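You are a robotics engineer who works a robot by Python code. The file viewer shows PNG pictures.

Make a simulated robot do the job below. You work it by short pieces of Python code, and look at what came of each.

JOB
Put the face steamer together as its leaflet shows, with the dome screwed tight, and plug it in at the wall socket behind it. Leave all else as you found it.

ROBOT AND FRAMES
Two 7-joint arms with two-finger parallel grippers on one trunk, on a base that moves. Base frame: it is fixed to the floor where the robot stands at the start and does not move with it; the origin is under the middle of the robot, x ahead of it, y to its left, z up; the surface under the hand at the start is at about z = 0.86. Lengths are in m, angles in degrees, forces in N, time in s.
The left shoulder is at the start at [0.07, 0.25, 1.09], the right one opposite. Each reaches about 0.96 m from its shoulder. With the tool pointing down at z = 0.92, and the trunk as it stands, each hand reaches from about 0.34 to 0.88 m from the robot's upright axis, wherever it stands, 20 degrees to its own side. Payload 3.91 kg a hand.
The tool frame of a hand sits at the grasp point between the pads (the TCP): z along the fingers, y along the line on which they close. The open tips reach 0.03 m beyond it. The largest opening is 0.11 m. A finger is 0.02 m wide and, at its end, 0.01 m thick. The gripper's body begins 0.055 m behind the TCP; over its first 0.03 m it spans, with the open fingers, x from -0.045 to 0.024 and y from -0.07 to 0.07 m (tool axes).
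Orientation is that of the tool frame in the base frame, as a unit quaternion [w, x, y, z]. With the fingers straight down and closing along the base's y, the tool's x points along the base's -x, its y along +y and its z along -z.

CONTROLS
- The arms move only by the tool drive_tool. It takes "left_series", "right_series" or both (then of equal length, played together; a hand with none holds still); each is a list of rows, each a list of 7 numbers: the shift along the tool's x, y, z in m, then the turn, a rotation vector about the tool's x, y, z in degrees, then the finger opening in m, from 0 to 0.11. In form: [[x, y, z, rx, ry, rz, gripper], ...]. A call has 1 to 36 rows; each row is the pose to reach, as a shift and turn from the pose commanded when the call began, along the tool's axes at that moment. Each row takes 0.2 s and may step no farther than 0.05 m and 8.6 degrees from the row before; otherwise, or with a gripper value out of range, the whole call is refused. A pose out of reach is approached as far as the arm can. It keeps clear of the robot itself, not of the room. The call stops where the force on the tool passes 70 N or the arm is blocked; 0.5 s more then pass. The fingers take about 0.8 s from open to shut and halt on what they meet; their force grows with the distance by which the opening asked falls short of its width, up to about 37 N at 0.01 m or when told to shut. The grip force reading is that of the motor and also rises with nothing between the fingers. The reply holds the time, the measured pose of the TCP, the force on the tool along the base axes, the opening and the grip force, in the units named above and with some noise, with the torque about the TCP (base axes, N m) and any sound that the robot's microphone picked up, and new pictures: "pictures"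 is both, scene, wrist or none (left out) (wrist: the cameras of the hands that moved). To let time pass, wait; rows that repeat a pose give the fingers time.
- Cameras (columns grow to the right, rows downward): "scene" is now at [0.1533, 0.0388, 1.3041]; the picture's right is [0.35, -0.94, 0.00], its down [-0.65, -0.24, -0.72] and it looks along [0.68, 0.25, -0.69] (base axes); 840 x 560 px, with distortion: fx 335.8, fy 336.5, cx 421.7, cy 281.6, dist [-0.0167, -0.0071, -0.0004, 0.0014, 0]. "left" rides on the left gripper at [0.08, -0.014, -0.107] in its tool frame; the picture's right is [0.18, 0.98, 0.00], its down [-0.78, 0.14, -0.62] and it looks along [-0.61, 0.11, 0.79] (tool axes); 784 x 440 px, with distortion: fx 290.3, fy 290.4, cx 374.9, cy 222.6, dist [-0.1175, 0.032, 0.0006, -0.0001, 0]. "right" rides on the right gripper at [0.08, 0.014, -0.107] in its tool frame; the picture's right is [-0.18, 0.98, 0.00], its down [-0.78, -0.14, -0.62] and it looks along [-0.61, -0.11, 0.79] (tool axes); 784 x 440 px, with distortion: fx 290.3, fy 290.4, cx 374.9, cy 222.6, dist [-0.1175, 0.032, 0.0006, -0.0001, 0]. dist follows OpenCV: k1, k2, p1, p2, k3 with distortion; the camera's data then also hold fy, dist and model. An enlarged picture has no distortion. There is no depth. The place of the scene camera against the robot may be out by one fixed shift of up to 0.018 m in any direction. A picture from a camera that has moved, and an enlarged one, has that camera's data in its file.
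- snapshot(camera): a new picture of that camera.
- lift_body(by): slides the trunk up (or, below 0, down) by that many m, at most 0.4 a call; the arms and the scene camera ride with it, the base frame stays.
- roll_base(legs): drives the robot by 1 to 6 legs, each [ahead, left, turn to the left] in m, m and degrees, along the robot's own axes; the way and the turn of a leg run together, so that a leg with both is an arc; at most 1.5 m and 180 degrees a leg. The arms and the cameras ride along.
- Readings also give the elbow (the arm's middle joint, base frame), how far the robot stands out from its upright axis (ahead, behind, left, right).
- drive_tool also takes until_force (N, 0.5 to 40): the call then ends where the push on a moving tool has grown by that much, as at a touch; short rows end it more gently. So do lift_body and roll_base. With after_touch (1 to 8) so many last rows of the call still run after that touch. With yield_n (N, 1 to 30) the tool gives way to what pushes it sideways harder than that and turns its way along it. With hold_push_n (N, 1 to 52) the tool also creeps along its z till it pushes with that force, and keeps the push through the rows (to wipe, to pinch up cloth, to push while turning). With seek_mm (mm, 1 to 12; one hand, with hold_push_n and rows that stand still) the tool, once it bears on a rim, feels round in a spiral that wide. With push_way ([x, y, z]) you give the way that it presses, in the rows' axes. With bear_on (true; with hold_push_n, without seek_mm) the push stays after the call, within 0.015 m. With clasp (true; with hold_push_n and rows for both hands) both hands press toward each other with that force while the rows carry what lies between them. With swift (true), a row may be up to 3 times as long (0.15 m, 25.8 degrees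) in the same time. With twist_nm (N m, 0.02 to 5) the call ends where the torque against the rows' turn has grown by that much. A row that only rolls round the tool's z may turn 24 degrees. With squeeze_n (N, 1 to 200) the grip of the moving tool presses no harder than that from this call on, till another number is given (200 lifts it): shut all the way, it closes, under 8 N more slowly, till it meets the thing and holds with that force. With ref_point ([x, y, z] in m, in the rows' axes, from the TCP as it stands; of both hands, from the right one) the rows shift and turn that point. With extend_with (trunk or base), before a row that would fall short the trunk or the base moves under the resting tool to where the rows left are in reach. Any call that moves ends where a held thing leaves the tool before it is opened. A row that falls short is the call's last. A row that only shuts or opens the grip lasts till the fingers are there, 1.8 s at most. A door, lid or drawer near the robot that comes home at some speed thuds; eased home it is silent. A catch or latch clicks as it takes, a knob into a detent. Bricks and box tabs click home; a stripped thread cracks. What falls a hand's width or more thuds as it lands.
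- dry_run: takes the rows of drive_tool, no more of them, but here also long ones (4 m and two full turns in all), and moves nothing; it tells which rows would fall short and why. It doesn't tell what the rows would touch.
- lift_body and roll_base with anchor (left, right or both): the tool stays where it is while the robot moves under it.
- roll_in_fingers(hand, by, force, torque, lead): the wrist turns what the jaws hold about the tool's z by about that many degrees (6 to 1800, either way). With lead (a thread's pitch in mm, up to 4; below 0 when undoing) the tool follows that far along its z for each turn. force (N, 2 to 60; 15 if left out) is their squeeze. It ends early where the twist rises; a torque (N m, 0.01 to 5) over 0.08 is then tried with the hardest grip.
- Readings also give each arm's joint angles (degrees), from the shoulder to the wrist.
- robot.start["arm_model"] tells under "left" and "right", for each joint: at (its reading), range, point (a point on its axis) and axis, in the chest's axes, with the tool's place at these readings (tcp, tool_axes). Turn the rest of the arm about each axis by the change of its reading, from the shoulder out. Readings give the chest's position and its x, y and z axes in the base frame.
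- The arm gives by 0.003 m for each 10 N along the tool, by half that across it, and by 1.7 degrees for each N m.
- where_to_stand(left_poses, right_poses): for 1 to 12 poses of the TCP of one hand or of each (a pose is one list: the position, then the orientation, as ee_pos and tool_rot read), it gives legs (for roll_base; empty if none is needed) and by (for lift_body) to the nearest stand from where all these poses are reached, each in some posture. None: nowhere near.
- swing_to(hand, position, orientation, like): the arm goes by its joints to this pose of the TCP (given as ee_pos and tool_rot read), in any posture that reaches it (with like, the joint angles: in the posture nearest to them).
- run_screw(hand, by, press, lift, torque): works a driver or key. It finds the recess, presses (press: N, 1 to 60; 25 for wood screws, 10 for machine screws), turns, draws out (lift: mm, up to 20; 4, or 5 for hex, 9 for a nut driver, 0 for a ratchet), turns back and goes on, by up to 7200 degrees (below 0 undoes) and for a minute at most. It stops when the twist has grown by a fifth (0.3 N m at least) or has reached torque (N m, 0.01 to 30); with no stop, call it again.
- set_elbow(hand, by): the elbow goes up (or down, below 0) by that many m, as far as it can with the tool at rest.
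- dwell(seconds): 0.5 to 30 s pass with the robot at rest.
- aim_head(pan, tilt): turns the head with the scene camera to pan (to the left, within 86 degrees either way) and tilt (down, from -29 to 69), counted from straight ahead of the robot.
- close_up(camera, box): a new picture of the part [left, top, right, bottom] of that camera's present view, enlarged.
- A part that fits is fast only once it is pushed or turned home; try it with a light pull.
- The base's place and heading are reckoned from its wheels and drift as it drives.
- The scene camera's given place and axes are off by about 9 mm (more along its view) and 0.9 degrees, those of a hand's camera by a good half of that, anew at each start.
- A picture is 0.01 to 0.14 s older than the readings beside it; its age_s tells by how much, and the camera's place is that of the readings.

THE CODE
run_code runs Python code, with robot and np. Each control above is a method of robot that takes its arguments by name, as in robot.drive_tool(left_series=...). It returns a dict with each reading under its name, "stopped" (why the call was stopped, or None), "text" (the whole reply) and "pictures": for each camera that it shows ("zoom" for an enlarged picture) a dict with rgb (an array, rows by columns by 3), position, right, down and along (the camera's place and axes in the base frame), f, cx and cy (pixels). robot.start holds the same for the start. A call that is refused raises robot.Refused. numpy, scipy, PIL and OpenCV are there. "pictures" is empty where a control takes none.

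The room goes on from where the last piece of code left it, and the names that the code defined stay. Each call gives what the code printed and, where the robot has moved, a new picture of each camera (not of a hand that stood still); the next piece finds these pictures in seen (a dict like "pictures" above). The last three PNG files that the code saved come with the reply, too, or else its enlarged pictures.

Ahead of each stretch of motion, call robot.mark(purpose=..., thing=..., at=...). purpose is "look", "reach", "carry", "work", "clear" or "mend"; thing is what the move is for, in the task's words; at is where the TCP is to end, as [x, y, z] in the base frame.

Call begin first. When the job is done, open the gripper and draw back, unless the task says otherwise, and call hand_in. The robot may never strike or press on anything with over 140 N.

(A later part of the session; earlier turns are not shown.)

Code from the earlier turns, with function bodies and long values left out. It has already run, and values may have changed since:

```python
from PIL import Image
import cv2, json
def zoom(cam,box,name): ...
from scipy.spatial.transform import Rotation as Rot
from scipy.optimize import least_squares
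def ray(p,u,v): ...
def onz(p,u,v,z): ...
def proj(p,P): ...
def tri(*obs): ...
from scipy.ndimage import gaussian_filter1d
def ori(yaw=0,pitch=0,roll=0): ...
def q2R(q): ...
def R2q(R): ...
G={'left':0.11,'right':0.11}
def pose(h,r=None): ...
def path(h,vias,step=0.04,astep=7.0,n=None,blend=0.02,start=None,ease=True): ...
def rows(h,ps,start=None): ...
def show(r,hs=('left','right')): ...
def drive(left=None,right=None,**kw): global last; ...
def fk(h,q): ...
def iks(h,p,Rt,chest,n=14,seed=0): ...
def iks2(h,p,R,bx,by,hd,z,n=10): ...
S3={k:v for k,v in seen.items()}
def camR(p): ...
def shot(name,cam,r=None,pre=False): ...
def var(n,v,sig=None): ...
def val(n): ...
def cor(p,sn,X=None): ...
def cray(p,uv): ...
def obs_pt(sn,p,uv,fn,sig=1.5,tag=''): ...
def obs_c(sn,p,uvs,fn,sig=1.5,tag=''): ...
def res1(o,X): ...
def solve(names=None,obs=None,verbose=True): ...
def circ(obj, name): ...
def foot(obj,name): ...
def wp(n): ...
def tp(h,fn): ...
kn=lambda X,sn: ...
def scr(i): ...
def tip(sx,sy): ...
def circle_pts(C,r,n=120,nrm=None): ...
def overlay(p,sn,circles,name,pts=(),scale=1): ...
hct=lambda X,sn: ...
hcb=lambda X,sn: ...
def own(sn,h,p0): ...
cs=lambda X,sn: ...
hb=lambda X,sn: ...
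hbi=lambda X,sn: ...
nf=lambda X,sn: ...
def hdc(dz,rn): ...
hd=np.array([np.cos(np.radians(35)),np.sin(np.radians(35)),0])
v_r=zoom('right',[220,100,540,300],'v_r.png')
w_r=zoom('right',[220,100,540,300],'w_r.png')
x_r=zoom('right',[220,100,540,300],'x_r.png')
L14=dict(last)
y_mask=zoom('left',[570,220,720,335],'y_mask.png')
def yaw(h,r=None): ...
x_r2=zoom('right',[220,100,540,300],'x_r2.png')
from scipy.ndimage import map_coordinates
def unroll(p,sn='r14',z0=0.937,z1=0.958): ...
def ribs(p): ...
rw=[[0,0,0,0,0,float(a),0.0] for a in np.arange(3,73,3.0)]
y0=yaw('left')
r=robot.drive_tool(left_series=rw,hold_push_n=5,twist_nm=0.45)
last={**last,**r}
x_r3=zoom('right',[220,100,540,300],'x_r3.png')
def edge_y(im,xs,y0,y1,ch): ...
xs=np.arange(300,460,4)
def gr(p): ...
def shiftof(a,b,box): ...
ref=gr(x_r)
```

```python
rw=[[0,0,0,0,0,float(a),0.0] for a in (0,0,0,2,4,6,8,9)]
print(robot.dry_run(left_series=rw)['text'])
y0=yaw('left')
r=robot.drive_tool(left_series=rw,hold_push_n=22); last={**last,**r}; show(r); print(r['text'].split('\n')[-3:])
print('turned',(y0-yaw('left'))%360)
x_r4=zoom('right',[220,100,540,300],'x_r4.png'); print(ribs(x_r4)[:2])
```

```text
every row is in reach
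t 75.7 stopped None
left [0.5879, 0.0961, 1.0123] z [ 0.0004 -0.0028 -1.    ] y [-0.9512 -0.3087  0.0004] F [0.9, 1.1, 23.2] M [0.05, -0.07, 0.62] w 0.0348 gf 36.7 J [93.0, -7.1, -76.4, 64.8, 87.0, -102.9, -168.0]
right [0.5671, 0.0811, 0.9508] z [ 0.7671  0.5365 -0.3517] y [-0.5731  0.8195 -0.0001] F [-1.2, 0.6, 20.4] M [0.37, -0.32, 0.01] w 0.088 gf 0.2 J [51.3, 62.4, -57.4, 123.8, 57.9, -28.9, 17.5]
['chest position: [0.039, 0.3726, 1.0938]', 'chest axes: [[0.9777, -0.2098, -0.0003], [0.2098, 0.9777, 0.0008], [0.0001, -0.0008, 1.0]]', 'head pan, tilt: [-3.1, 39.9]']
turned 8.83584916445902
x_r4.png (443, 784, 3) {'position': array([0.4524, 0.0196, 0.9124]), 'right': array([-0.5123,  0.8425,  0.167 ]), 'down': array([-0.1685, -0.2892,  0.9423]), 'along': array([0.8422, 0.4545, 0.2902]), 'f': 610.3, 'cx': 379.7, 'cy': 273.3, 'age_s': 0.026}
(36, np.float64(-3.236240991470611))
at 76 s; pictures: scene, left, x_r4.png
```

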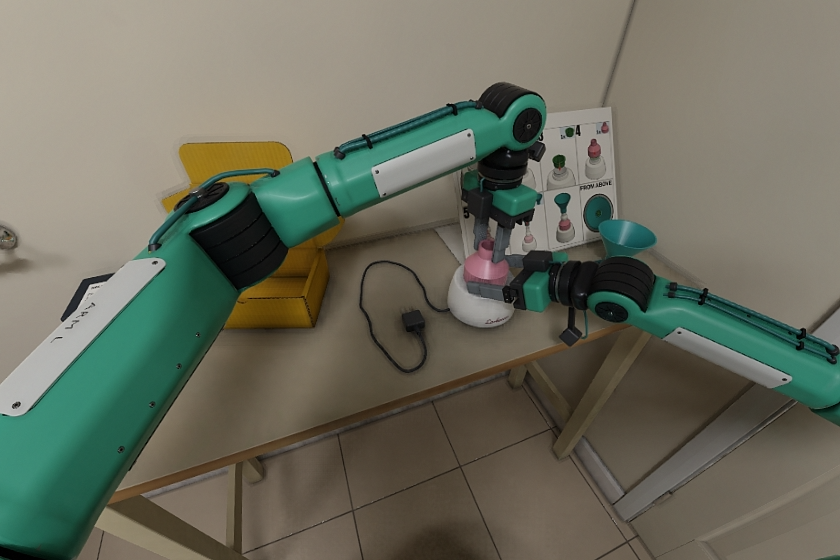

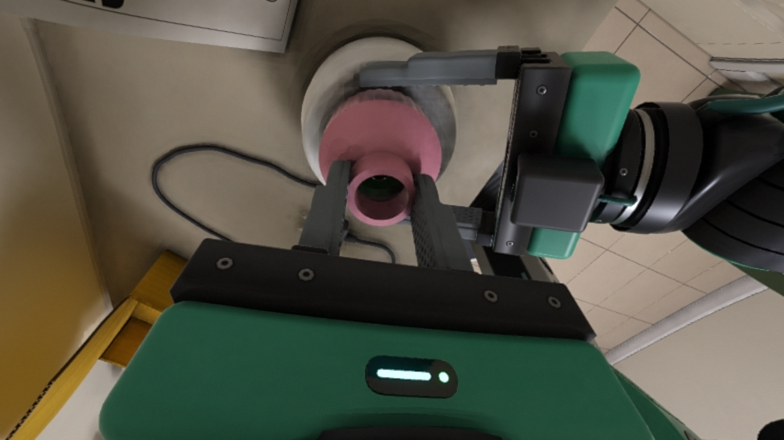

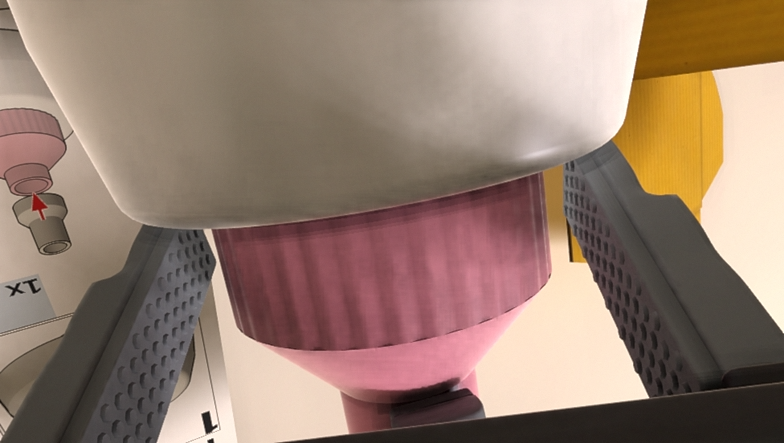

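```python
def unroll2(p,sh):
    q=dict(p); q.update({k:x_r[k] for k in('position','right','down','along')}); q=cor(q,'r14'); B=val('base')
    a=np.radians(np.linspace(150,270,961)); g=p['rgb'][...,0].astype(float); out=[]
    for z in np.linspace(0.937,0.957,160):
        uv=proj(q,np.c_[B[0]+0.039*np.cos(a),B[1]+0.039*np.sin(a),0*a+z])+sh; out.append(map_coordinates(g,[uv[:,1],uv[:,0]],order=1))
    return np.array(out)
U=[]
for nm,p in dict(stop=x_r,plus17=x_r2,plus88=x_r3,plus97=x_r4).items():
    b=gr(p); dl=shiftof(ref,b,(228,310,285,368)); dr=shiftof(ref,b,(515,262,562,325)); sh=(dl+dr)/2
    bl=shiftof(ref,b,(100,185,150,222)); br=shiftof(ref,b,(600,100,640,140))
    u=unroll2(p,sh); a=np.linspace(150,270,961); m=u[40:120].mean(0); h=(m-gaussian_filter1d(m,50))*np.hanning(961)
    print(nm,sh,(bl+br)/2,'rib phase',-np.degrees(np.angle((h*np.exp(-36j*np.radians(a))).sum()))/36)
    v=u-u.mean(0); v=cv2.GaussianBlur(v,(0,0),4)-cv2.GaussianBlur(v,(0,0),25); U.append(v)
Image.fromarray(np.clip(np.vstack(U)*45+128,0,255).astype(np.uint8)).save('o1.png')
for i in range(3):
    A=U[i][20:140,330:800]; c=[np.corrcoef(A.ravel(),U[i+1][20:140,330+s:800+s].ravel())[0,1] for s in range(-320,100,2)]
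    k=np.argsort(c)[::-1][0]; print(i,'best shift deg',(-320+2*k)/8,round(c[k],2),'at zero',round(c[160],2))
```

```text
stop [0. 0.] [0. 0.] rib phase -4.235520935254578
plus17 [ 0.0874 -1.3682] [-0.1026 -0.9425] rib phase 0.8624785064395577
plus88 [ 0.2021 -1.9707] [-0.112  -1.5065] rib phase -3.745001651885157
plus97 [-0.2165 -3.0743] [-1.1137 -1.4093] rib phase -3.141741888281017
0 best shift deg -4.5 0.55 at zero -0.16
1 best shift deg -4.25 0.56 at zero -0.16
2 best shift deg 0.75 0.35 at zero 0.32
at 76 s; pictures: o1.png
```

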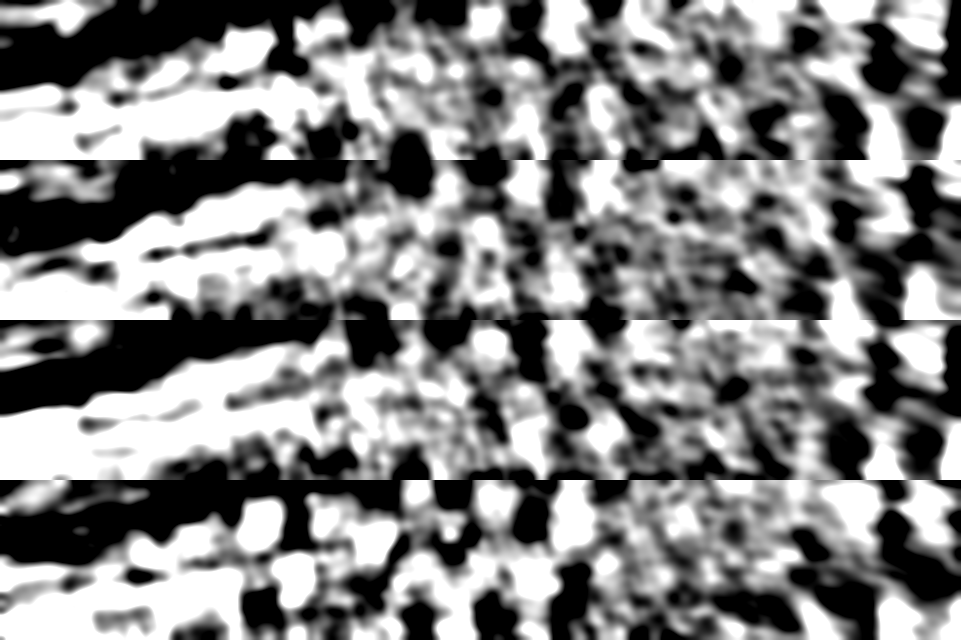

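```python
tr,Rr=pose('right'); tl,Rl=pose('left'); B=val('base')
back=-0.052*hd
prr=[(tr+[0,0,0.008],Rr,0.088),(tr+[0,0,0.011]+back*0.45,Rr,0.088),(tr+[0,0,0.011]+back*1.0,Rr,0.088),(tr+[0,0,0.011]+back*1.05,Rr,0.06)]
prr+=[(tr+[0,0,z]+back,Rr,g) for z,g in((0.011,0.03),(0.010,0.004),(0.008,0.004),(0.007,0.004),(0.006,0.004),(0.006,0.004),(0.006,0.004))]
Rz=lambda a: Rl*Rot.from_euler('z',-a,degrees=True)
up=tl+Rl.apply([0,0,-0.005])
pll=[(up,Rl,0.05)]+[(up,Rz(a),g) for a,g in((14,0.05),(36,0.05),(58,0.055),(80,0.075),(101,0.095),(117,0.1))]
pll+=[(np.r_[B+[0.0003,0],z],Rz(117),0.1) for z in(1.003,0.985,0.973,0.968)]
print(len(prr),len(pll),robot.dry_run(left_series=rows('left',pll),right_series=rows('right',prr))['text'])
robot.mark(purpose='reach',thing='pink dome (ribbed skirt), base held at its shoulder',at=[float(B[0]),float(B[1]),0.968])
r=drive(left=pll,right=prr); show(r)
z_s=zoom('scene',[430,215,590,335],'z_s.png')
z_r=zoom('right',[220,100,540,300],'z_r.png')
```

```text
11 11 every row is in reach
t 78.3 stopped None
left [0.5883, 0.0959, 0.96] z [-0.0048 -0.0041 -1.    ] y [ 0.6894 -0.7244 -0.0004] F [0.4, -1.0, 5.0] M [0.2, 0.14, -0.01] w 0.0997 gf 0.0 J [90.3, -5.9, -80.7, 67.2, 86.8, -98.2, -51.4]
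right [0.5266, 0.051, 0.9498] z [ 0.7599  0.5337 -0.3711] y [-0.5759  0.8175 -0.0035] F [0.7, 0.8, 3.9] M [0.07, -0.08, -0.01] w 0.0039 gf 0.1 J [50.0, 71.9, -57.4, 128.6, 64.2, -24.9, 13.7]
z_s.png (564, 840, 3) {'position': array([0.1952, 0.3319, 1.3137]), 'right': array([-0.2617, -0.9651, -0.0016]), 'down': array([-0.6217,  0.1698, -0.7646]), 'along': array([ 0.7382, -0.1991, -0.6445]), 'f': 1575.9, 'cx': 4.2, 'cy': 312.9, 'age_s': 0.035}
z_r.png (443, 784, 3) {'position': array([ 0.412 , -0.0122,  0.9149]), 'right': array([-0.5139,  0.8424,  0.1622]), 'down': array([-0.1527, -0.2759,  0.949 ]), 'along': array([0.8441, 0.463 , 0.2703]), 'f': 610.3, 'cx': 379.7, 'cy': 273.3, 'age_s': 0.047}
at 78 s; pictures: scene, right, left, z_s.png, z_r.png
```

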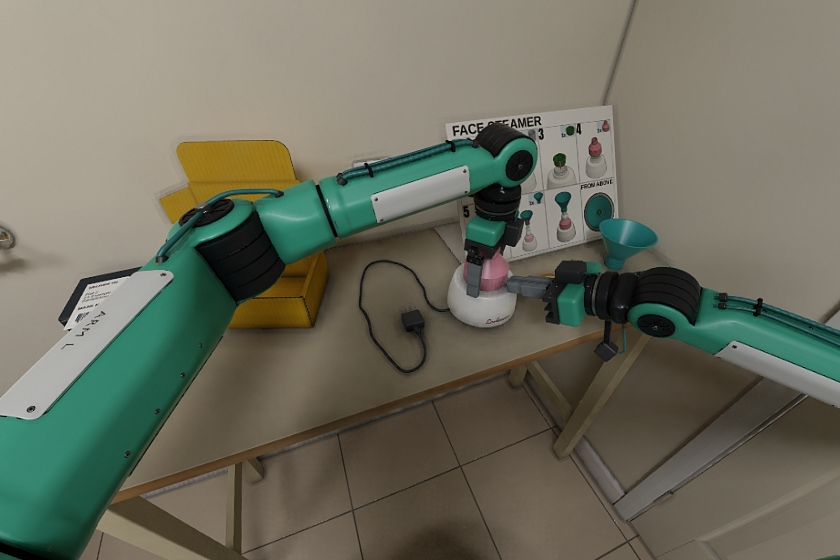

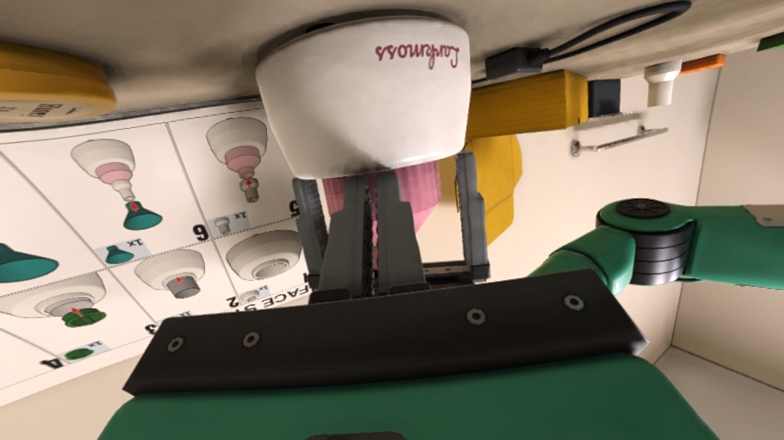

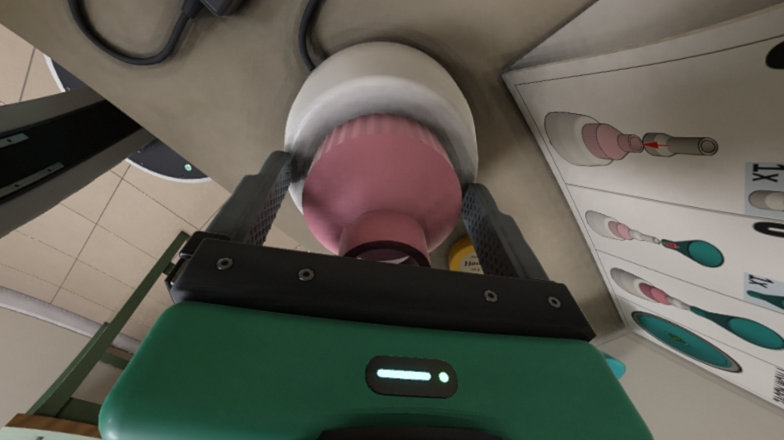

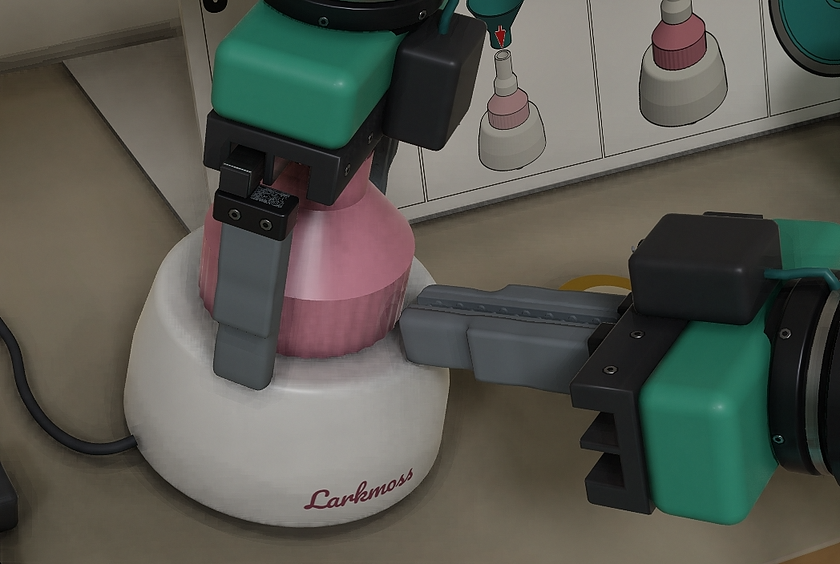

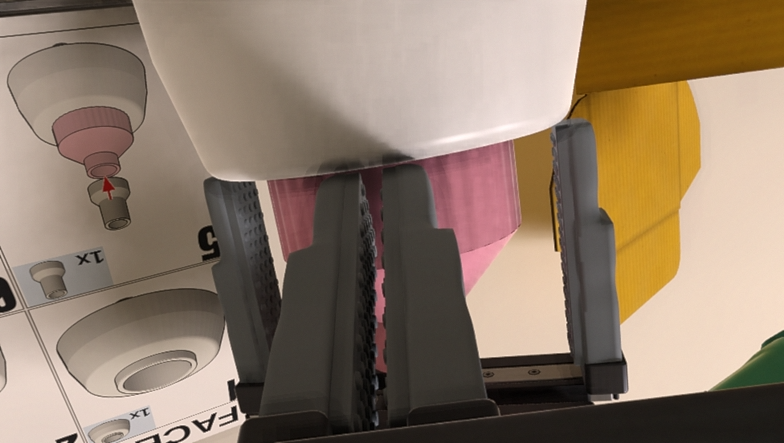

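```python
tr,Rr=pose('right')
robot.mark(purpose='work',thing='steamer base (hold it down)',at=list(map(float,tr)))
r=drive(right=[(tr,Rr,0.004)]*3,hold_push_n=22,push_way=list(map(float,Rr.inv().apply([0,0,-1.]))),bear_on=True); show(r)
robot.mark(purpose='work',thing='pink dome (screw tight)',at=[0.5877,0.096,0.967])
r=robot.drive_tool(left_series=[[0,0,-0.008,0,0,0,0.09],[0,0,-0.008,0,0,0,0.0]]); last={**last,**r}; G['left']=0.0; show(r)
A0=zoom('left',[290,100,480,200],'A0.png'); A0s=zoom('scene',[445,250,535,335],'A0s.png'); y0=yaw('left')
r=robot.drive_tool(left_series=[[0,0,0,0,0,float(a),0.0] for a in np.arange(1.5,26,1.5)],twist_nm=0.95); last={**last,**r}; show(r); print(r['text'].split('\n')[-2:])
print('turned',(y0-yaw('left')+180)%360-180)
A1=zoom('left',[290,100,480,200],'A1.png'); A1s=zoom('scene',[445,250,535,335],'A1s.png')
Image.fromarray(np.vstack([A0['rgb'],A1['rgb']])).save('o1.png'); Image.fromarray(np.hstack([A0s['rgb'],A1s['rgb']])).save('o2.png')
```

```text
t 79.2 stopped None
left [0.5882, 0.096, 0.96] z [-0.0048 -0.0041 -1.    ] y [ 0.6894 -0.7244 -0.0004] F [1.1, -1.3, 3.8] M [0.0, -0.1, 0.01] w 0.0997 gf 0.1 J [90.2, -6.0, -80.8, 66.9, 86.8, -98.2, -51.6]
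right [0.5267, 0.0506, 0.9486] z [ 0.7659  0.5375 -0.3529] y [-0.5769  0.8168 -0.0079] F [0.4, -0.8, 20.7] M [0.33, -0.4, 0.01] w 0.0039 gf 0.0 J [49.1, 71.9, -57.3, 128.4, 63.1, -23.3, 13.9]
t 80.3 stopped None
left [0.5862, 0.0939, 0.9631] z [-0.0048 -0.0041 -1.    ] y [ 0.6894 -0.7244 -0.0004] F [0.8, -0.7, -0.5] M [-0.01, -0.01, -0.02] w 0.0767 gf 36.6 J [90.5, -6.0, -80.5, 66.9, 87.0, -98.6, -51.5]
right [0.5264, 0.05, 0.9496] z [ 0.7674  0.5384 -0.3481] y [-0.5763  0.8172 -0.0066] F [-0.1, 0.0, 21.1] M [0.34, -0.44, 0.03] w 0.0039 gf 0.1 J [49.1, 71.9, -57.2, 128.5, 63.0, -23.2, 14.0]
A0.png (443, 784, 3) {'position': array([0.6369, 0.1603, 1.0702]), 'right': array([ 0.8084, -0.5886, -0.0043]), 'down': array([-0.4595, -0.6356,  0.6204]), 'along': array([-0.3679, -0.4995, -0.7843]), 'f': 1157.0, 'cx': 349.1, 'cy': 520.2, 'age_s': 0.036}
A0s.png (564, 840, 3) {'position': array([0.1949, 0.3321, 1.3137]), 'right': array([-0.2617, -0.9651, -0.0015]), 'down': array([-0.6215,  0.1697, -0.7648]), 'along': array([ 0.7384, -0.1992, -0.6442]), 'f': 2232.3, 'cx': -34.4, 'cy': 209.4, 'age_s': 0.042}
t 85.2 stopped stopped in row 16 (left hand): the torque grew by the amount asked; the commanded pose is now the measured one
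left [0.5857, 0.0923, 0.9646] z [-0.009  -0.0059 -0.9999] y [ 0.3843 -0.9232  0.002 ] F [2.3, -3.7, 0.1] M [0.02, -0.11, -0.22] w 0.0763 gf 35.2 J [91.0, -6.4, -81.1, 66.5, 87.7, -98.1, -72.5]
right [0.5269, 0.0516, 0.9498] z [ 0.7652  0.5407 -0.3495] y [-0.5788  0.8155 -0.0056] F [-0.3, 1.1, 21.7] M [0.39, -0.42, 0.03] w 0.0038 gf 0.7 J [49.2, 71.9, -57.3, 128.6, 63.2, -23.3, 13.9]
['head pan, tilt: [-3.1, 39.9]', 'stopped in row 16 (left hand): the torque grew by the amount asked; the commanded pose is now the measured one']
turned 20.98346475641887
A1.png (443, 784, 3) {'position': array([0.6561, 0.1347, 1.0707]), 'right': array([ 0.5446, -0.8387,  0.0009]), 'down': array([-0.6569, -0.4259,  0.6222]), 'along': array([-0.5215, -0.3393, -0.7829]), 'f': 1157.0, 'cx': 349.1, 'cy': 520.2, 'age_s': 0.023}
A1s.png (564, 840, 3) {'position': array([0.1947, 0.3323, 1.3129]), 'right': array([-0.2612, -0.9653, -0.0016]), 'down': array([-0.6214,  0.1694, -0.7649]), 'along': array([ 0.7386, -0.1988, -0.6441]), 'f': 2232.3, 'cx': -34.4, 'cy': 209.4, 'age_s': 0.028}
at 85 s; pictures: scene, left, A1s.png, o1.png, o2.png
```

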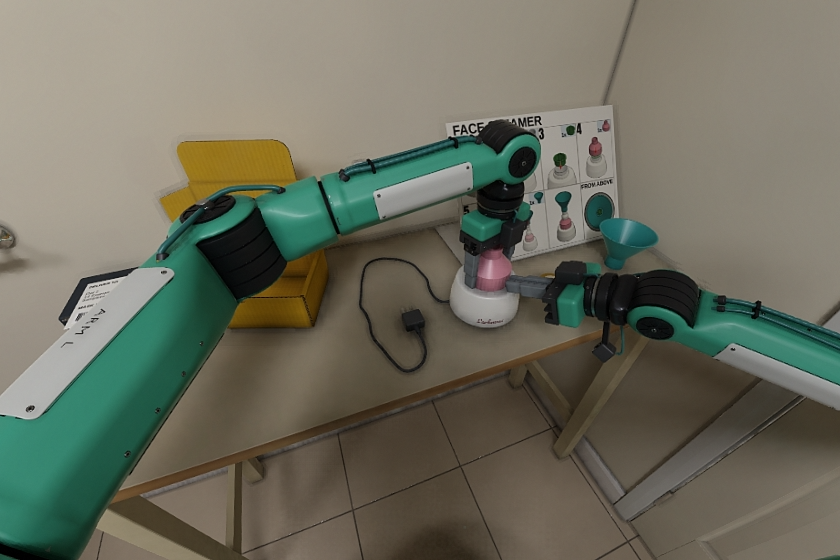

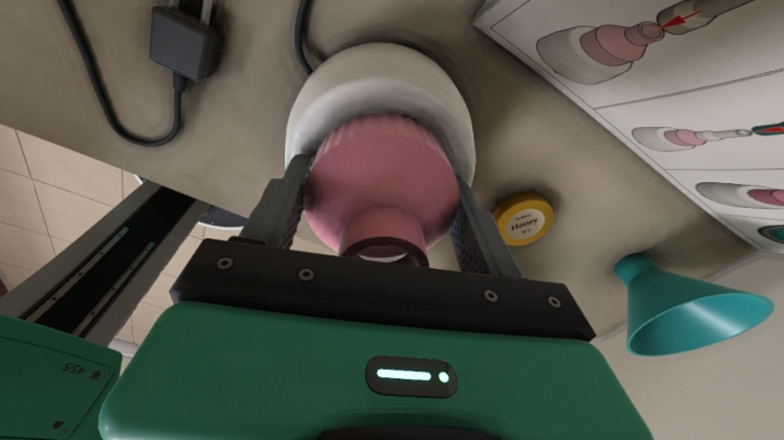

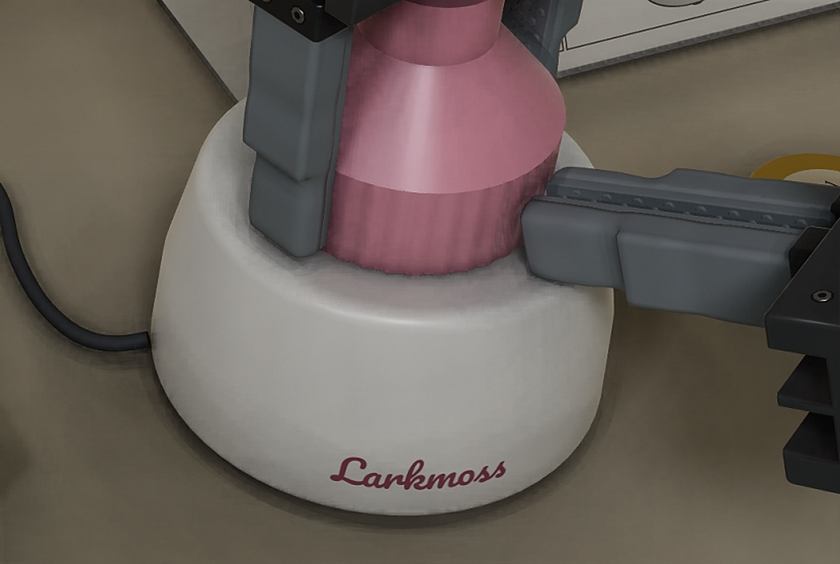

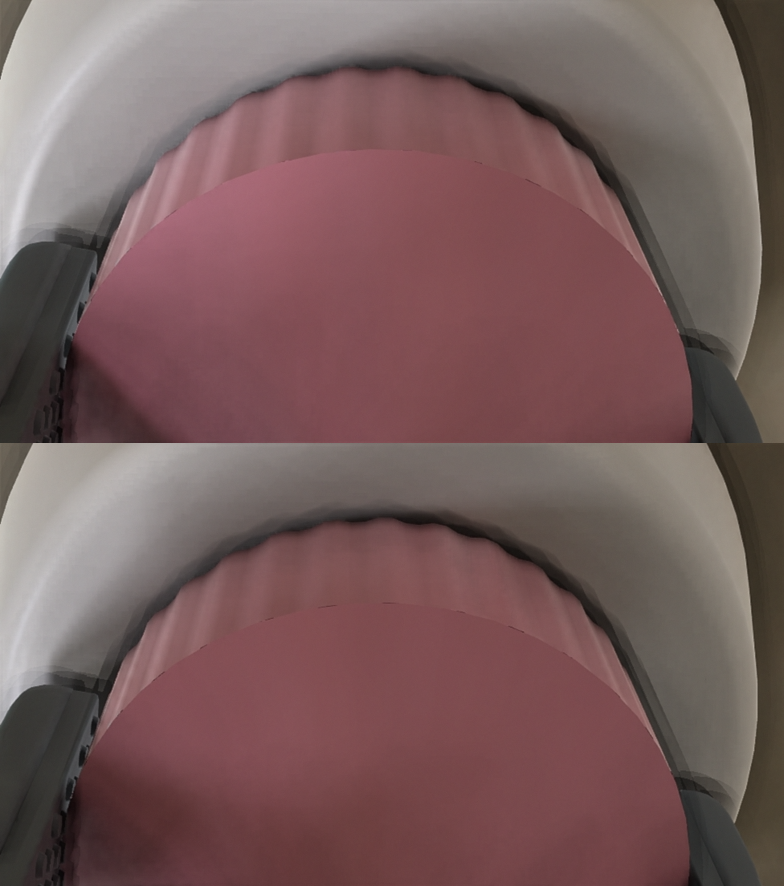

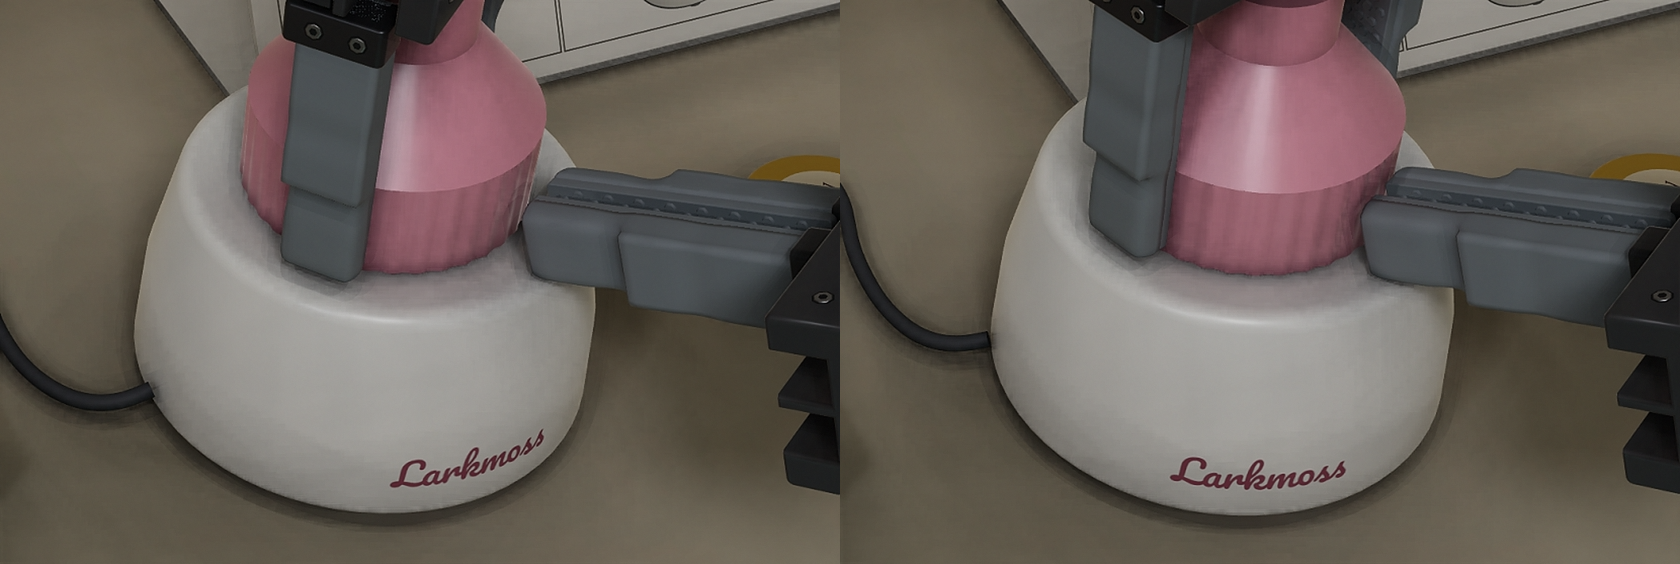

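```python
L15=dict(last); shot('s15','scene',L15); shot('l15','left',L15); shot('l14','left',L14)
B_mask_s=zoom('scene',[585,205,675,275],'B_mask_s.png')
B_mask_l=zoom('left',[600,240,784,365],'B_mask_l.png')
B_r=zoom('right',[240,0,500,240],'B_r.png')
def oncyl(p,sn,uv,C,rad):
    o,d=ray(cor(p,sn),*uv); oc=o[:2]-C; a=d[:2]@d[:2]; b=2*oc@d[:2]; c=oc@oc-rad**2; s=(-b-np.sqrt(b*b-4*a*c))/(2*a); P=o+d*s
    return np.degrees(np.arctan2(P[1]-C[1],P[0]-C[0]))%360,P[2]
var('base2',val('base'))
obs_c('s15',A1s,[(566,115),(430,193),(350,171),(520,172)],lambda X,sn:(np.r_[X('base2'),X('dsk2')],X('dome_sk')[1]),2,'d2'); var('dsk2',[0.958],0.001)
obs_c('s15',A1s,[(151,325),(613,320)],circ('base2','base_wide'),2,'wide')
solve(['base2','dsk2'],verbose=False); print(val('base2'),val('dsk2'))
print('logo before',oncyl(A0s,'s15',(392,481),val('base'),0.0645),oncyl(A0s,'s15',(544,437),val('base'),0.0645),'after',oncyl(A1s,'s15',(333,475),val('base2'),0.0645),oncyl(A1s,'s15',(505,466),val('base2'),0.0645))
```

```text
B_mask_s.png (564, 840, 3) {'position': array([0.1947, 0.3323, 1.3129]), 'right': array([-0.2612, -0.9653, -0.0016]), 'down': array([-0.6214,  0.1694, -0.7649]), 'along': array([ 0.7386, -0.1988, -0.6441]), 'f': 2682.9, 'cx': -1255.8, 'cy': 616.8, 'age_s': 0.028}
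B_mask_l.png (443, 784, 3) {'position': array([0.6561, 0.1347, 1.0707]), 'right': array([ 0.5446, -0.8387,  0.0009]), 'down': array([-0.6569, -0.4259,  0.6222]), 'along': array([-0.5215, -0.3393, -0.7829]), 'f': 915.0, 'cx': -652.9, 'cy': -58.4, 'age_s': 0.023}
B_r.png (443, 784, 3) {'position': array([ 0.4134, -0.0104,  0.9122]), 'right': array([-0.5185,  0.8397,  0.1613]), 'down': array([-0.1709, -0.2866,  0.9427]), 'along': array([0.8379, 0.4612, 0.2921]), 'f': 493.2, 'cx': 401.3, 'cy': 413.0, 'age_s': 0.04}
[0.5838 0.0938] [0.9597]
logo before (np.float64(163.57200376786068), np.float64(0.8787582579025244)) (np.float64(205.87880121604272), np.float64(0.8782858669593188)) after (np.float64(146.05659228457827), np.float64(0.8796567026857669)) (np.float64(187.72036513616263), np.float64(0.8807420309967795))
at 85 s; pictures: B_mask_s.png, B_mask_l.png, B_r.png
```

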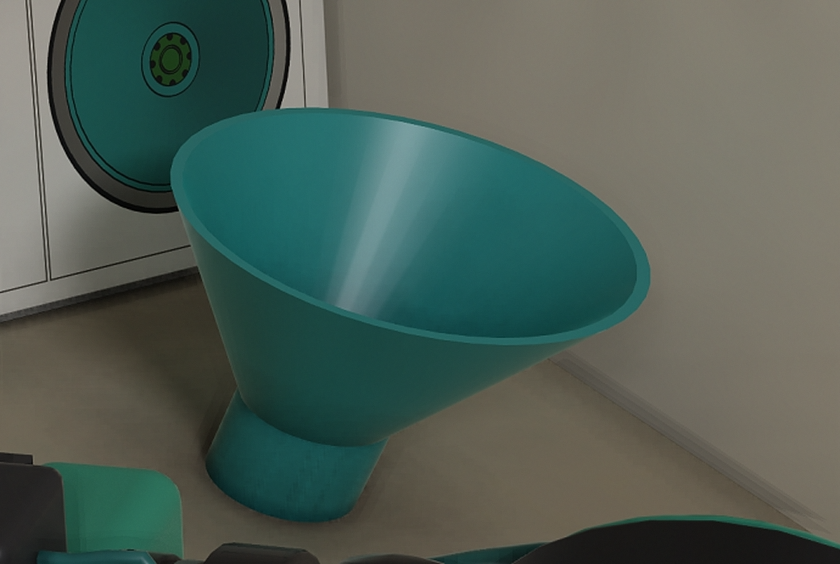

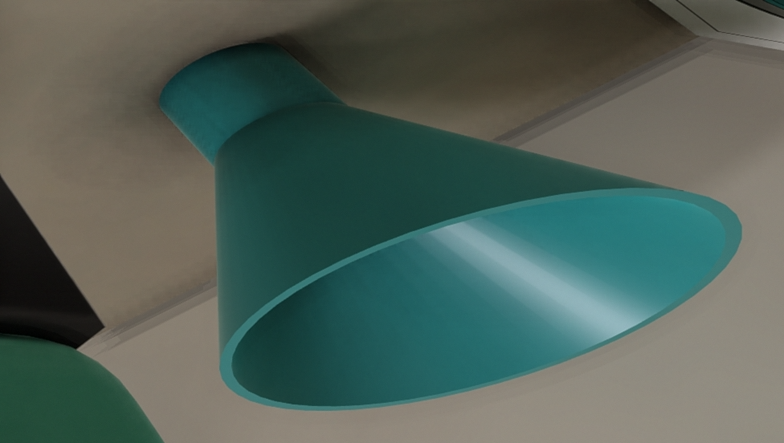

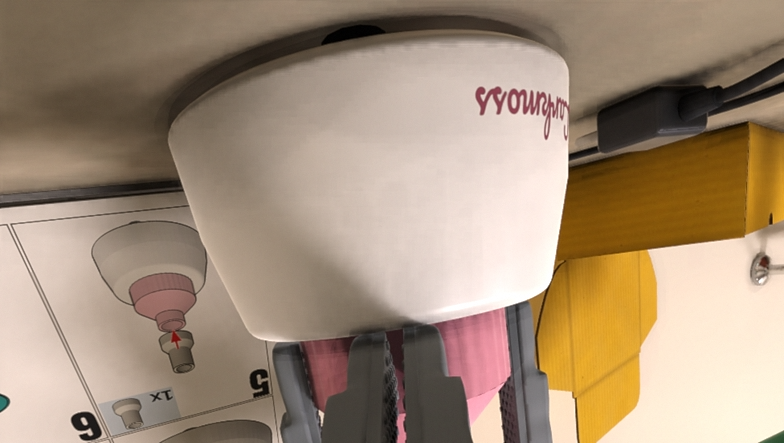

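```python
var('mask',[0.63,-0.22]);var('mask_rim',[0.95,0.055]);var('mask_rin',[0.052]);var('mask_st',[0.885,0.019])
mrin=lambda X,sn:(np.r_[X('mask'),X('mask_rim')[0]],X('mask_rin')[0]); mft=lambda X,sn:(np.r_[X('mask'),X('table')[0]],X('mask_st')[1])
obs_c('s15',B_mask_s,[(170,178),(295,107),(651,277),(520,344),(480,137),(300,300)],circ('mask','mask_rim'),2,'mask')
obs_c('s15',B_mask_s,[(182,178),(638,275),(520,338),(295,113)],mrin,2,'mask')
obs_c('s15',B_mask_s,[(240,395),(350,445),(285,430)],circ('mask','mask_st'),2,'maskst')
obs_c('s15',B_mask_s,[(206,465),(315,522),(250,507)],mft,3,'maskf')
obs_c('l15',B_mask_l,[(220,370),(620,188),(742,235),(320,411),(400,236),(600,351)],circ('mask','mask_rim'),2,'mask')
obs_c('l15',B_mask_l,[(231,365),(727,236),(620,194)],mrin,2,'mask')
obs_c('l15',B_mask_l,[(215,155),(325,101),(260,119)],circ('mask','mask_st'),2,'maskst')
obs_c('l15',B_mask_l,[(160,100),(260,43),(205,57)],mft,3,'maskf')
obs_c('l14',y_mask,[(164,345),(500,162),(612,218),(275,397),(330,200),(480,346)],circ('mask','mask_rim'),2,'mask')
obs_c('l14',y_mask,[(131,113),(220,57),(170,70)],mft,3,'maskf')
obs_c('l14',y_mask,[(174,160),(265,107)],circ('mask','mask_st'),2,'maskst')
solve(['mask','mask_rim','mask_rin','mask_st','sh_l14','sh_l15','sh_s15'])
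```

```text
mask [ 0.6252 -0.2434] +- [0.0006 0.0009]
mask_rim [0.9429 0.0563] +- [0.0005 0.0002]
mask_rin [0.0535] +- [0.0002]
mask_st [0.8845 0.0207] +- [0.0004 0.0007]
[('basein', 'r2', 2.8), ('base', 'r2', 3.4), ('cup', 's4', 2.9), ('hcb', 's5', 3.1), ('basein', 'r7', 7.0), ('base', 's10', 3.5), ('basein', 's10', 7.9), ('d2', 's15', 3.2), ('wide', 's15', 3.4)]
at 85 s; pictures: none, as the robot has not moved
```

```python
q=cor(seen['scene'],'s15'); q3=cor(S3['scene'],'s3')
print('black box',onz(q3,82,345,0.859),onz(q3,135,337,0.859),'yellow',onz(q,196,327,0.859),onz(q,313,326,0.859))
tl,Rl=pose('left'); tr,Rr=pose('right'); nx,ny=val('neck'); zg=0.928
robot.mark(purpose='clear',thing='pink dome and base',at=[float(tl[0]),float(tl[1]),1.045])
r=drive(left=[(tl,Rl,0.098)])
tl,Rl=pose('left')
pl=path('left',[([tl[0],tl[1],1.05],Rl,0.098),([0.56,0.38,1.05],ori(-103),0.08),([nx,ny,1.0],ori(-50),0.056),([nx,ny,zg],ori(-50),0.056)],step=0.04,astep=7.5,blend=0.012)
pr=path('right',[(tr+[-0.012,-0.008,0.025],Rr,0.004),([0.48,-0.04,1.045],ori(45,45),0.04)],step=0.025,blend=0.01)
pl.append((pl[-1][0],pl[-1][1],0.0))
pr=pr+[pr[-1]]*(len(pl)-len(pr))
print(len(pl),robot.dry_run(left_series=rows('left',pl),right_series=rows('right',pr))['text'])
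robot.mark(purpose='reach',thing='white neck',at=[float(nx),float(ny),zg])
r=drive(left=pl,right=pr,squeeze_n=30); show(r); print(r['right_elbow'])
L16=dict(last)
C_l=zoom('left',[290,105,480,240],'C_l.png')
C_r=zoom('right',[300,60,470,215],'C_r.png')
C_s=zoom('scene',[430,225,550,335],'C_s.png')
```

```text
black box [0.6787 0.811  0.859 ] [0.6738 0.7226 0.859 ] yellow [0.6748 0.6224 0.859 ] [0.619  0.4128 0.859 ]
21 every row is in reach
t 93.5 stopped None
left [0.5755, 0.6656, 0.927] z [-0.0027 -0.001  -1.    ] y [ 0.7649  0.6441 -0.0027] F [-0.3, -0.6, 0.1] M [-0.03, -0.02, -0.01] w 0.0286 gf 29.6 J [89.4, 77.3, -85.3, 120.2, 92.0, -93.6, 5.2]
right [0.4831, -0.04, 1.0367] z [ 0.4885  0.49   -0.722 ] y [-0.6989  0.7151  0.0124] F [0.0, -0.3, 0.1] M [-0.01, -0.04, 0.0] w 0.0399 gf 0.0 J [69.5, 78.1, -53.6, 119.5, 107.1, -64.2, -16.8]
[0.0681, -0.2857, 1.0666]
C_l.png (443, 784, 3) {'position': array([0.5138, 0.7169, 1.0348]), 'right': array([ 0.6383,  0.7698, -0.0014]), 'down': array([ 0.6083, -0.5033,  0.6137]), 'along': array([ 0.4718, -0.3926, -0.7896]), 'f': 923.0, 'cx': 357.8, 'cy': 387.2, 'age_s': 0.023}
C_r.png (443, 784, 3) {'position': array([ 0.3796, -0.1214,  1.0588]), 'right': array([-0.5963,  0.7913,  0.1353]), 'down': array([ 0.2038, -0.0139,  0.9789]), 'along': array([ 0.7765,  0.6113, -0.153 ]), 'f': 787.9, 'cx': 362.6, 'cy': 463.9, 'age_s': 0.04}
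C_s.png (564, 840, 3) {'position': array([0.1953, 0.3342, 1.3146]), 'right': array([-0.2617, -0.9651,  0.0001]), 'down': array([-0.6217,  0.1685, -0.7649]), 'along': array([ 0.7382, -0.2003, -0.6442]), 'f': 1722.5, 'cx': 69.1, 'cy': 290.0, 'age_s': 0.028}
at 93 s; pictures: scene, right, left, C_l.png, C_r.png, C_s.png
```

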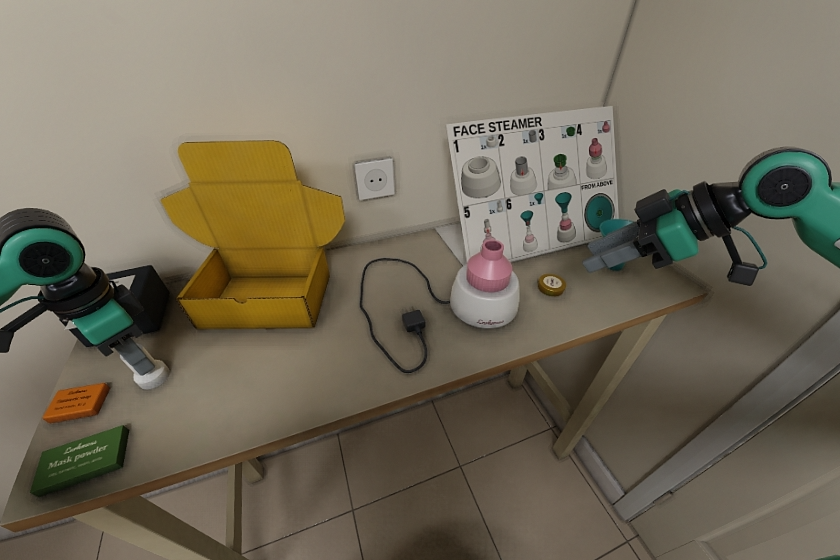

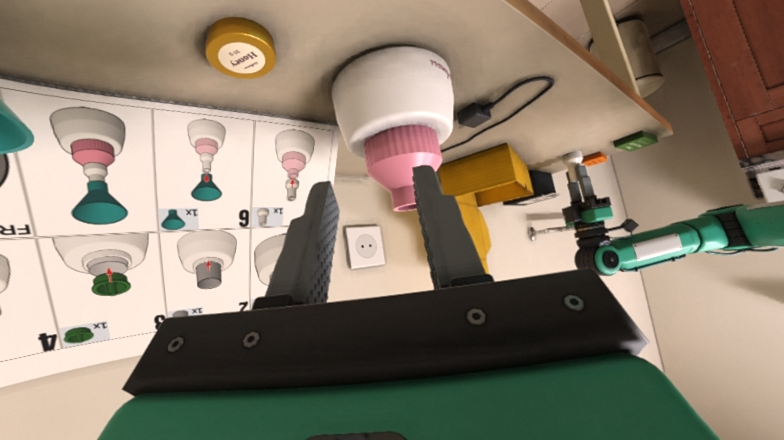

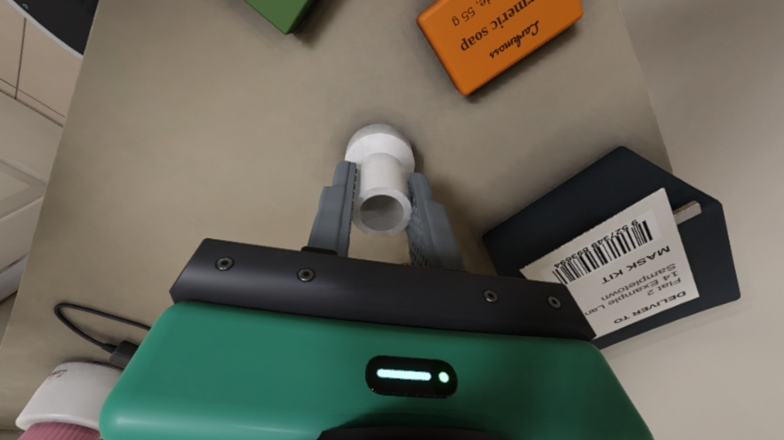

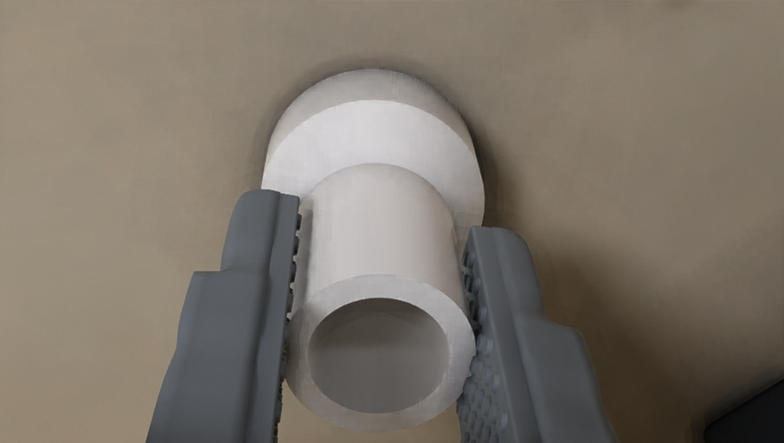

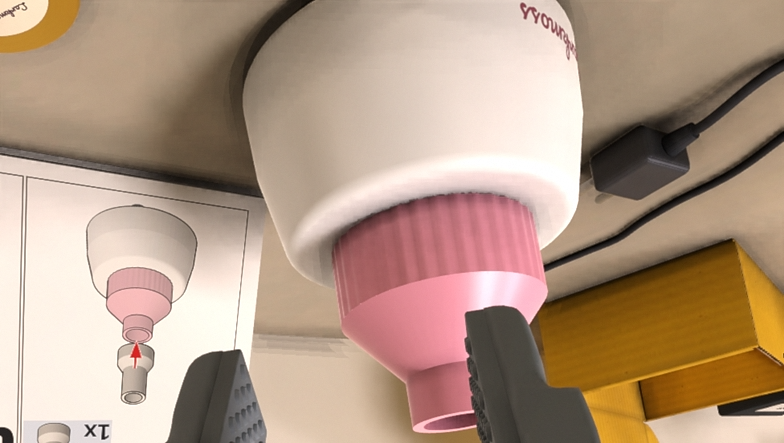

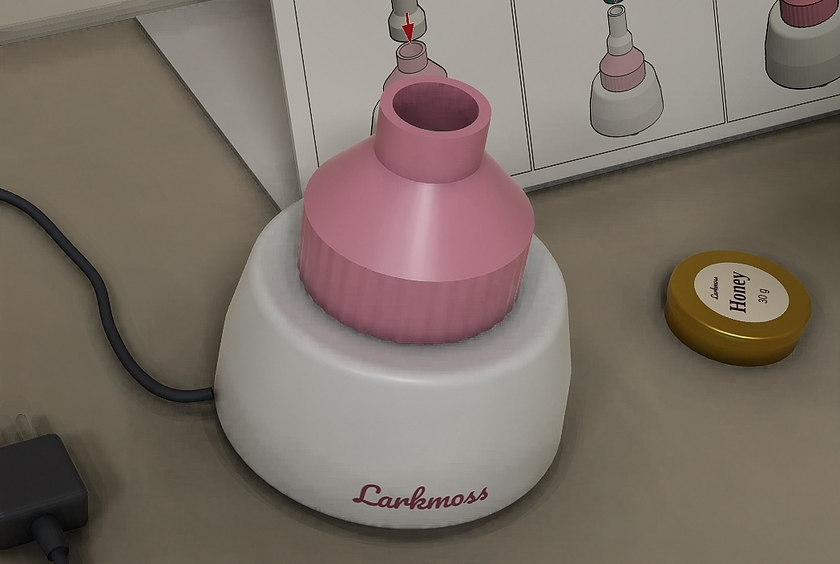

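```python
shot('s16','scene',L16);shot('l16','left',L16);shot('r16','right',L16)
own('l16','left',C_l); own('r16','right',C_r)
var('B3',val('base2'));var('dz3',[1.0015]); var('neck2',val('neck'))
d3=lambda name,rn:(lambda X,sn:(np.r_[X('B3'),X('dz3')[0]+X(name)[0]-X('dome_top')[0]],X(rn)[1]))
d3top=d3('dome_top','dome_top');d3sk=d3('dome_sk','dome_sk');d3sh=d3('dome_sh','dome_top')
obs_c('s16',C_s,[(381,102),(492,112),(432,75),(440,139)],d3top,tag='d3')
obs_c('s16',C_s,[(303,203),(535,222),(430,281),(350,258),(500,264)],d3sk,tag='d3')
obs_c('s16',C_s,[(430,183),(374,148),(486,158)],d3sh,2,tag='d3')
obs_c('r16',C_r,[(341,327),(548,292),(480,271),(400,286)],d3sk,tag='d3')
obs_c('r16',C_r,[(413,428),(440,433)],d3top,tag='d3')
obs_c('l16',C_l,[(283,352),(476,352),(379,274),(379,431)],circ('neck2','neck_top'),tag='neck2')
obs_c('l16',C_l,[(373,99),(484,205),(300,125),(448,127)],circ('neck2','neck_sk'),tag='neck2')
obs_c('l16',C_l,[(372,69)],foot('neck2','neck_foot'),2,tag='neck2')
solve(['B3','dz3','neck2','sh_s16','sh_l16','sh_r16'])
t,R=pose('left',L16); neck_in=R.inv().apply(np.r_[val('neck2'),val('neck_top')[0]]-t); print('neck top in tool',neck_in)
B=val('B3'); Rb=ori(-45); off=Rb.apply([neck_in[0],neck_in[1],0]); tx,ty=B[0]-off[0],B[1]-off[1]
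zb=val('dz3')[0]+0.066+neck_in[2]
pl=path('left',[([t[0],t[1],1.0],ori(-50)),([0.56,0.38,1.085],ori(-47)),([tx,ty,zb+0.028],Rb),([tx,ty,zb+0.006],Rb)],step=0.042,blend=0.012)
print(zb,len(pl),robot.dry_run(left_series=rows('left',pl))['text'],tx,ty)
```

```text
B3 [0.5862 0.0915] +- [0.0007 0.0007]
dz3 [0.9997] +- [0.0005]
neck2 [0.5763 0.665 ] +- [0.0002 0.0002]
[('basein', 'r2', 2.8), ('base', 'r2', 3.4), ('cup', 's4', 2.9), ('hcb', 's5', 3.1), ('basein', 'r7', 7.0), ('base', 's10', 3.5), ('basein', 's10', 7.9), ('d2', 's15', 3.2), ('wide', 's15', 3.4), ('neck2', 'l16', 2.4), ('neck2', 'l16', 3.6)]
neck top in tool [-0.001   0.0002  0.002 ]
1.0677180129941803 18 every row is in reach 0.5853581814600042 0.09198455914145418
at 93 s; pictures: scene
```

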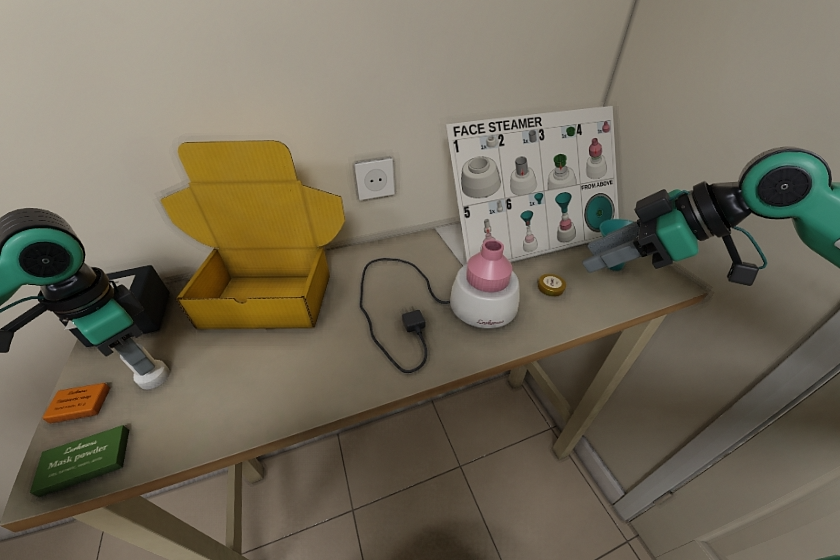

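```python
tr,Rr=pose('right')
robot.mark(purpose='carry',thing='white neck onto the dome',at=[float(tx),float(ty),float(zb-0.017)])
r=drive(left=pl,right=[(tr,Rr,0.075)]*len(pl)); show(r); print(tx,ty)
L17=dict(last)
D_l=zoom('left',[290,95,480,240],'D_l.png')
D_r=zoom('right',[345,160,465,280],'D_r.png')
D_s=zoom('scene',[450,195,540,280],'D_s.png')
```

```text
t 98.2 stopped None
left [0.584, 0.0918, 1.0743] z [-0.0029  0.0034 -1.    ] y [0.7124 0.7017 0.0003] F [0.4, 0.0, 0.1] M [-0.01, 0.01, -0.02] w 0.0286 gf 29.5 J [105.6, -7.5, -85.0, 61.2, 102.3, -99.8, 37.2]
right [0.4824, -0.0391, 1.0374] z [ 0.4848  0.4931 -0.7223] y [-0.7013  0.7127  0.0158] F [0.7, -0.4, 0.3] M [0.01, 0.04, 0.02] w 0.0752 gf 0.1 J [67.2, 77.5, -50.4, 119.9, 106.5, -65.2, -15.8]
0.5853581814600042 0.09198455914145418
D_l.png (443, 784, 3) {'position': array([0.5177, 0.1375, 1.1824]), 'right': array([0.5754, 0.8178, 0.0021]), 'down': array([ 0.6461, -0.4561,  0.612 ]), 'along': array([ 0.5015, -0.3508, -0.7908]), 'f': 856.5, 'cx': 360.2, 'cy': 391.3, 'age_s': 0.05}
D_r.png (443, 784, 3) {'position': array([ 0.3767, -0.1221,  1.0593]), 'right': array([-0.5964,  0.791 ,  0.1369]), 'down': array([ 0.2042, -0.0154,  0.9788]), 'along': array([ 0.7763,  0.6117, -0.1524]), 'f': 1055.2, 'cx': 280.0, 'cy': 231.5, 'age_s': 0.033}
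D_s.png (564, 840, 3) {'position': array([0.196 , 0.3313, 1.3136]), 'right': array([-0.2618, -0.9651, -0.0019]), 'down': array([-0.6221,  0.1703, -0.7642]), 'along': array([ 0.7378, -0.1988, -0.645 ]), 'f': 2227.6, 'cx': -67.1, 'cy': 574.5, 'age_s': 0.055}
at 98 s; pictures: scene, right, left, D_l.png, D_r.png, D_s.png
```

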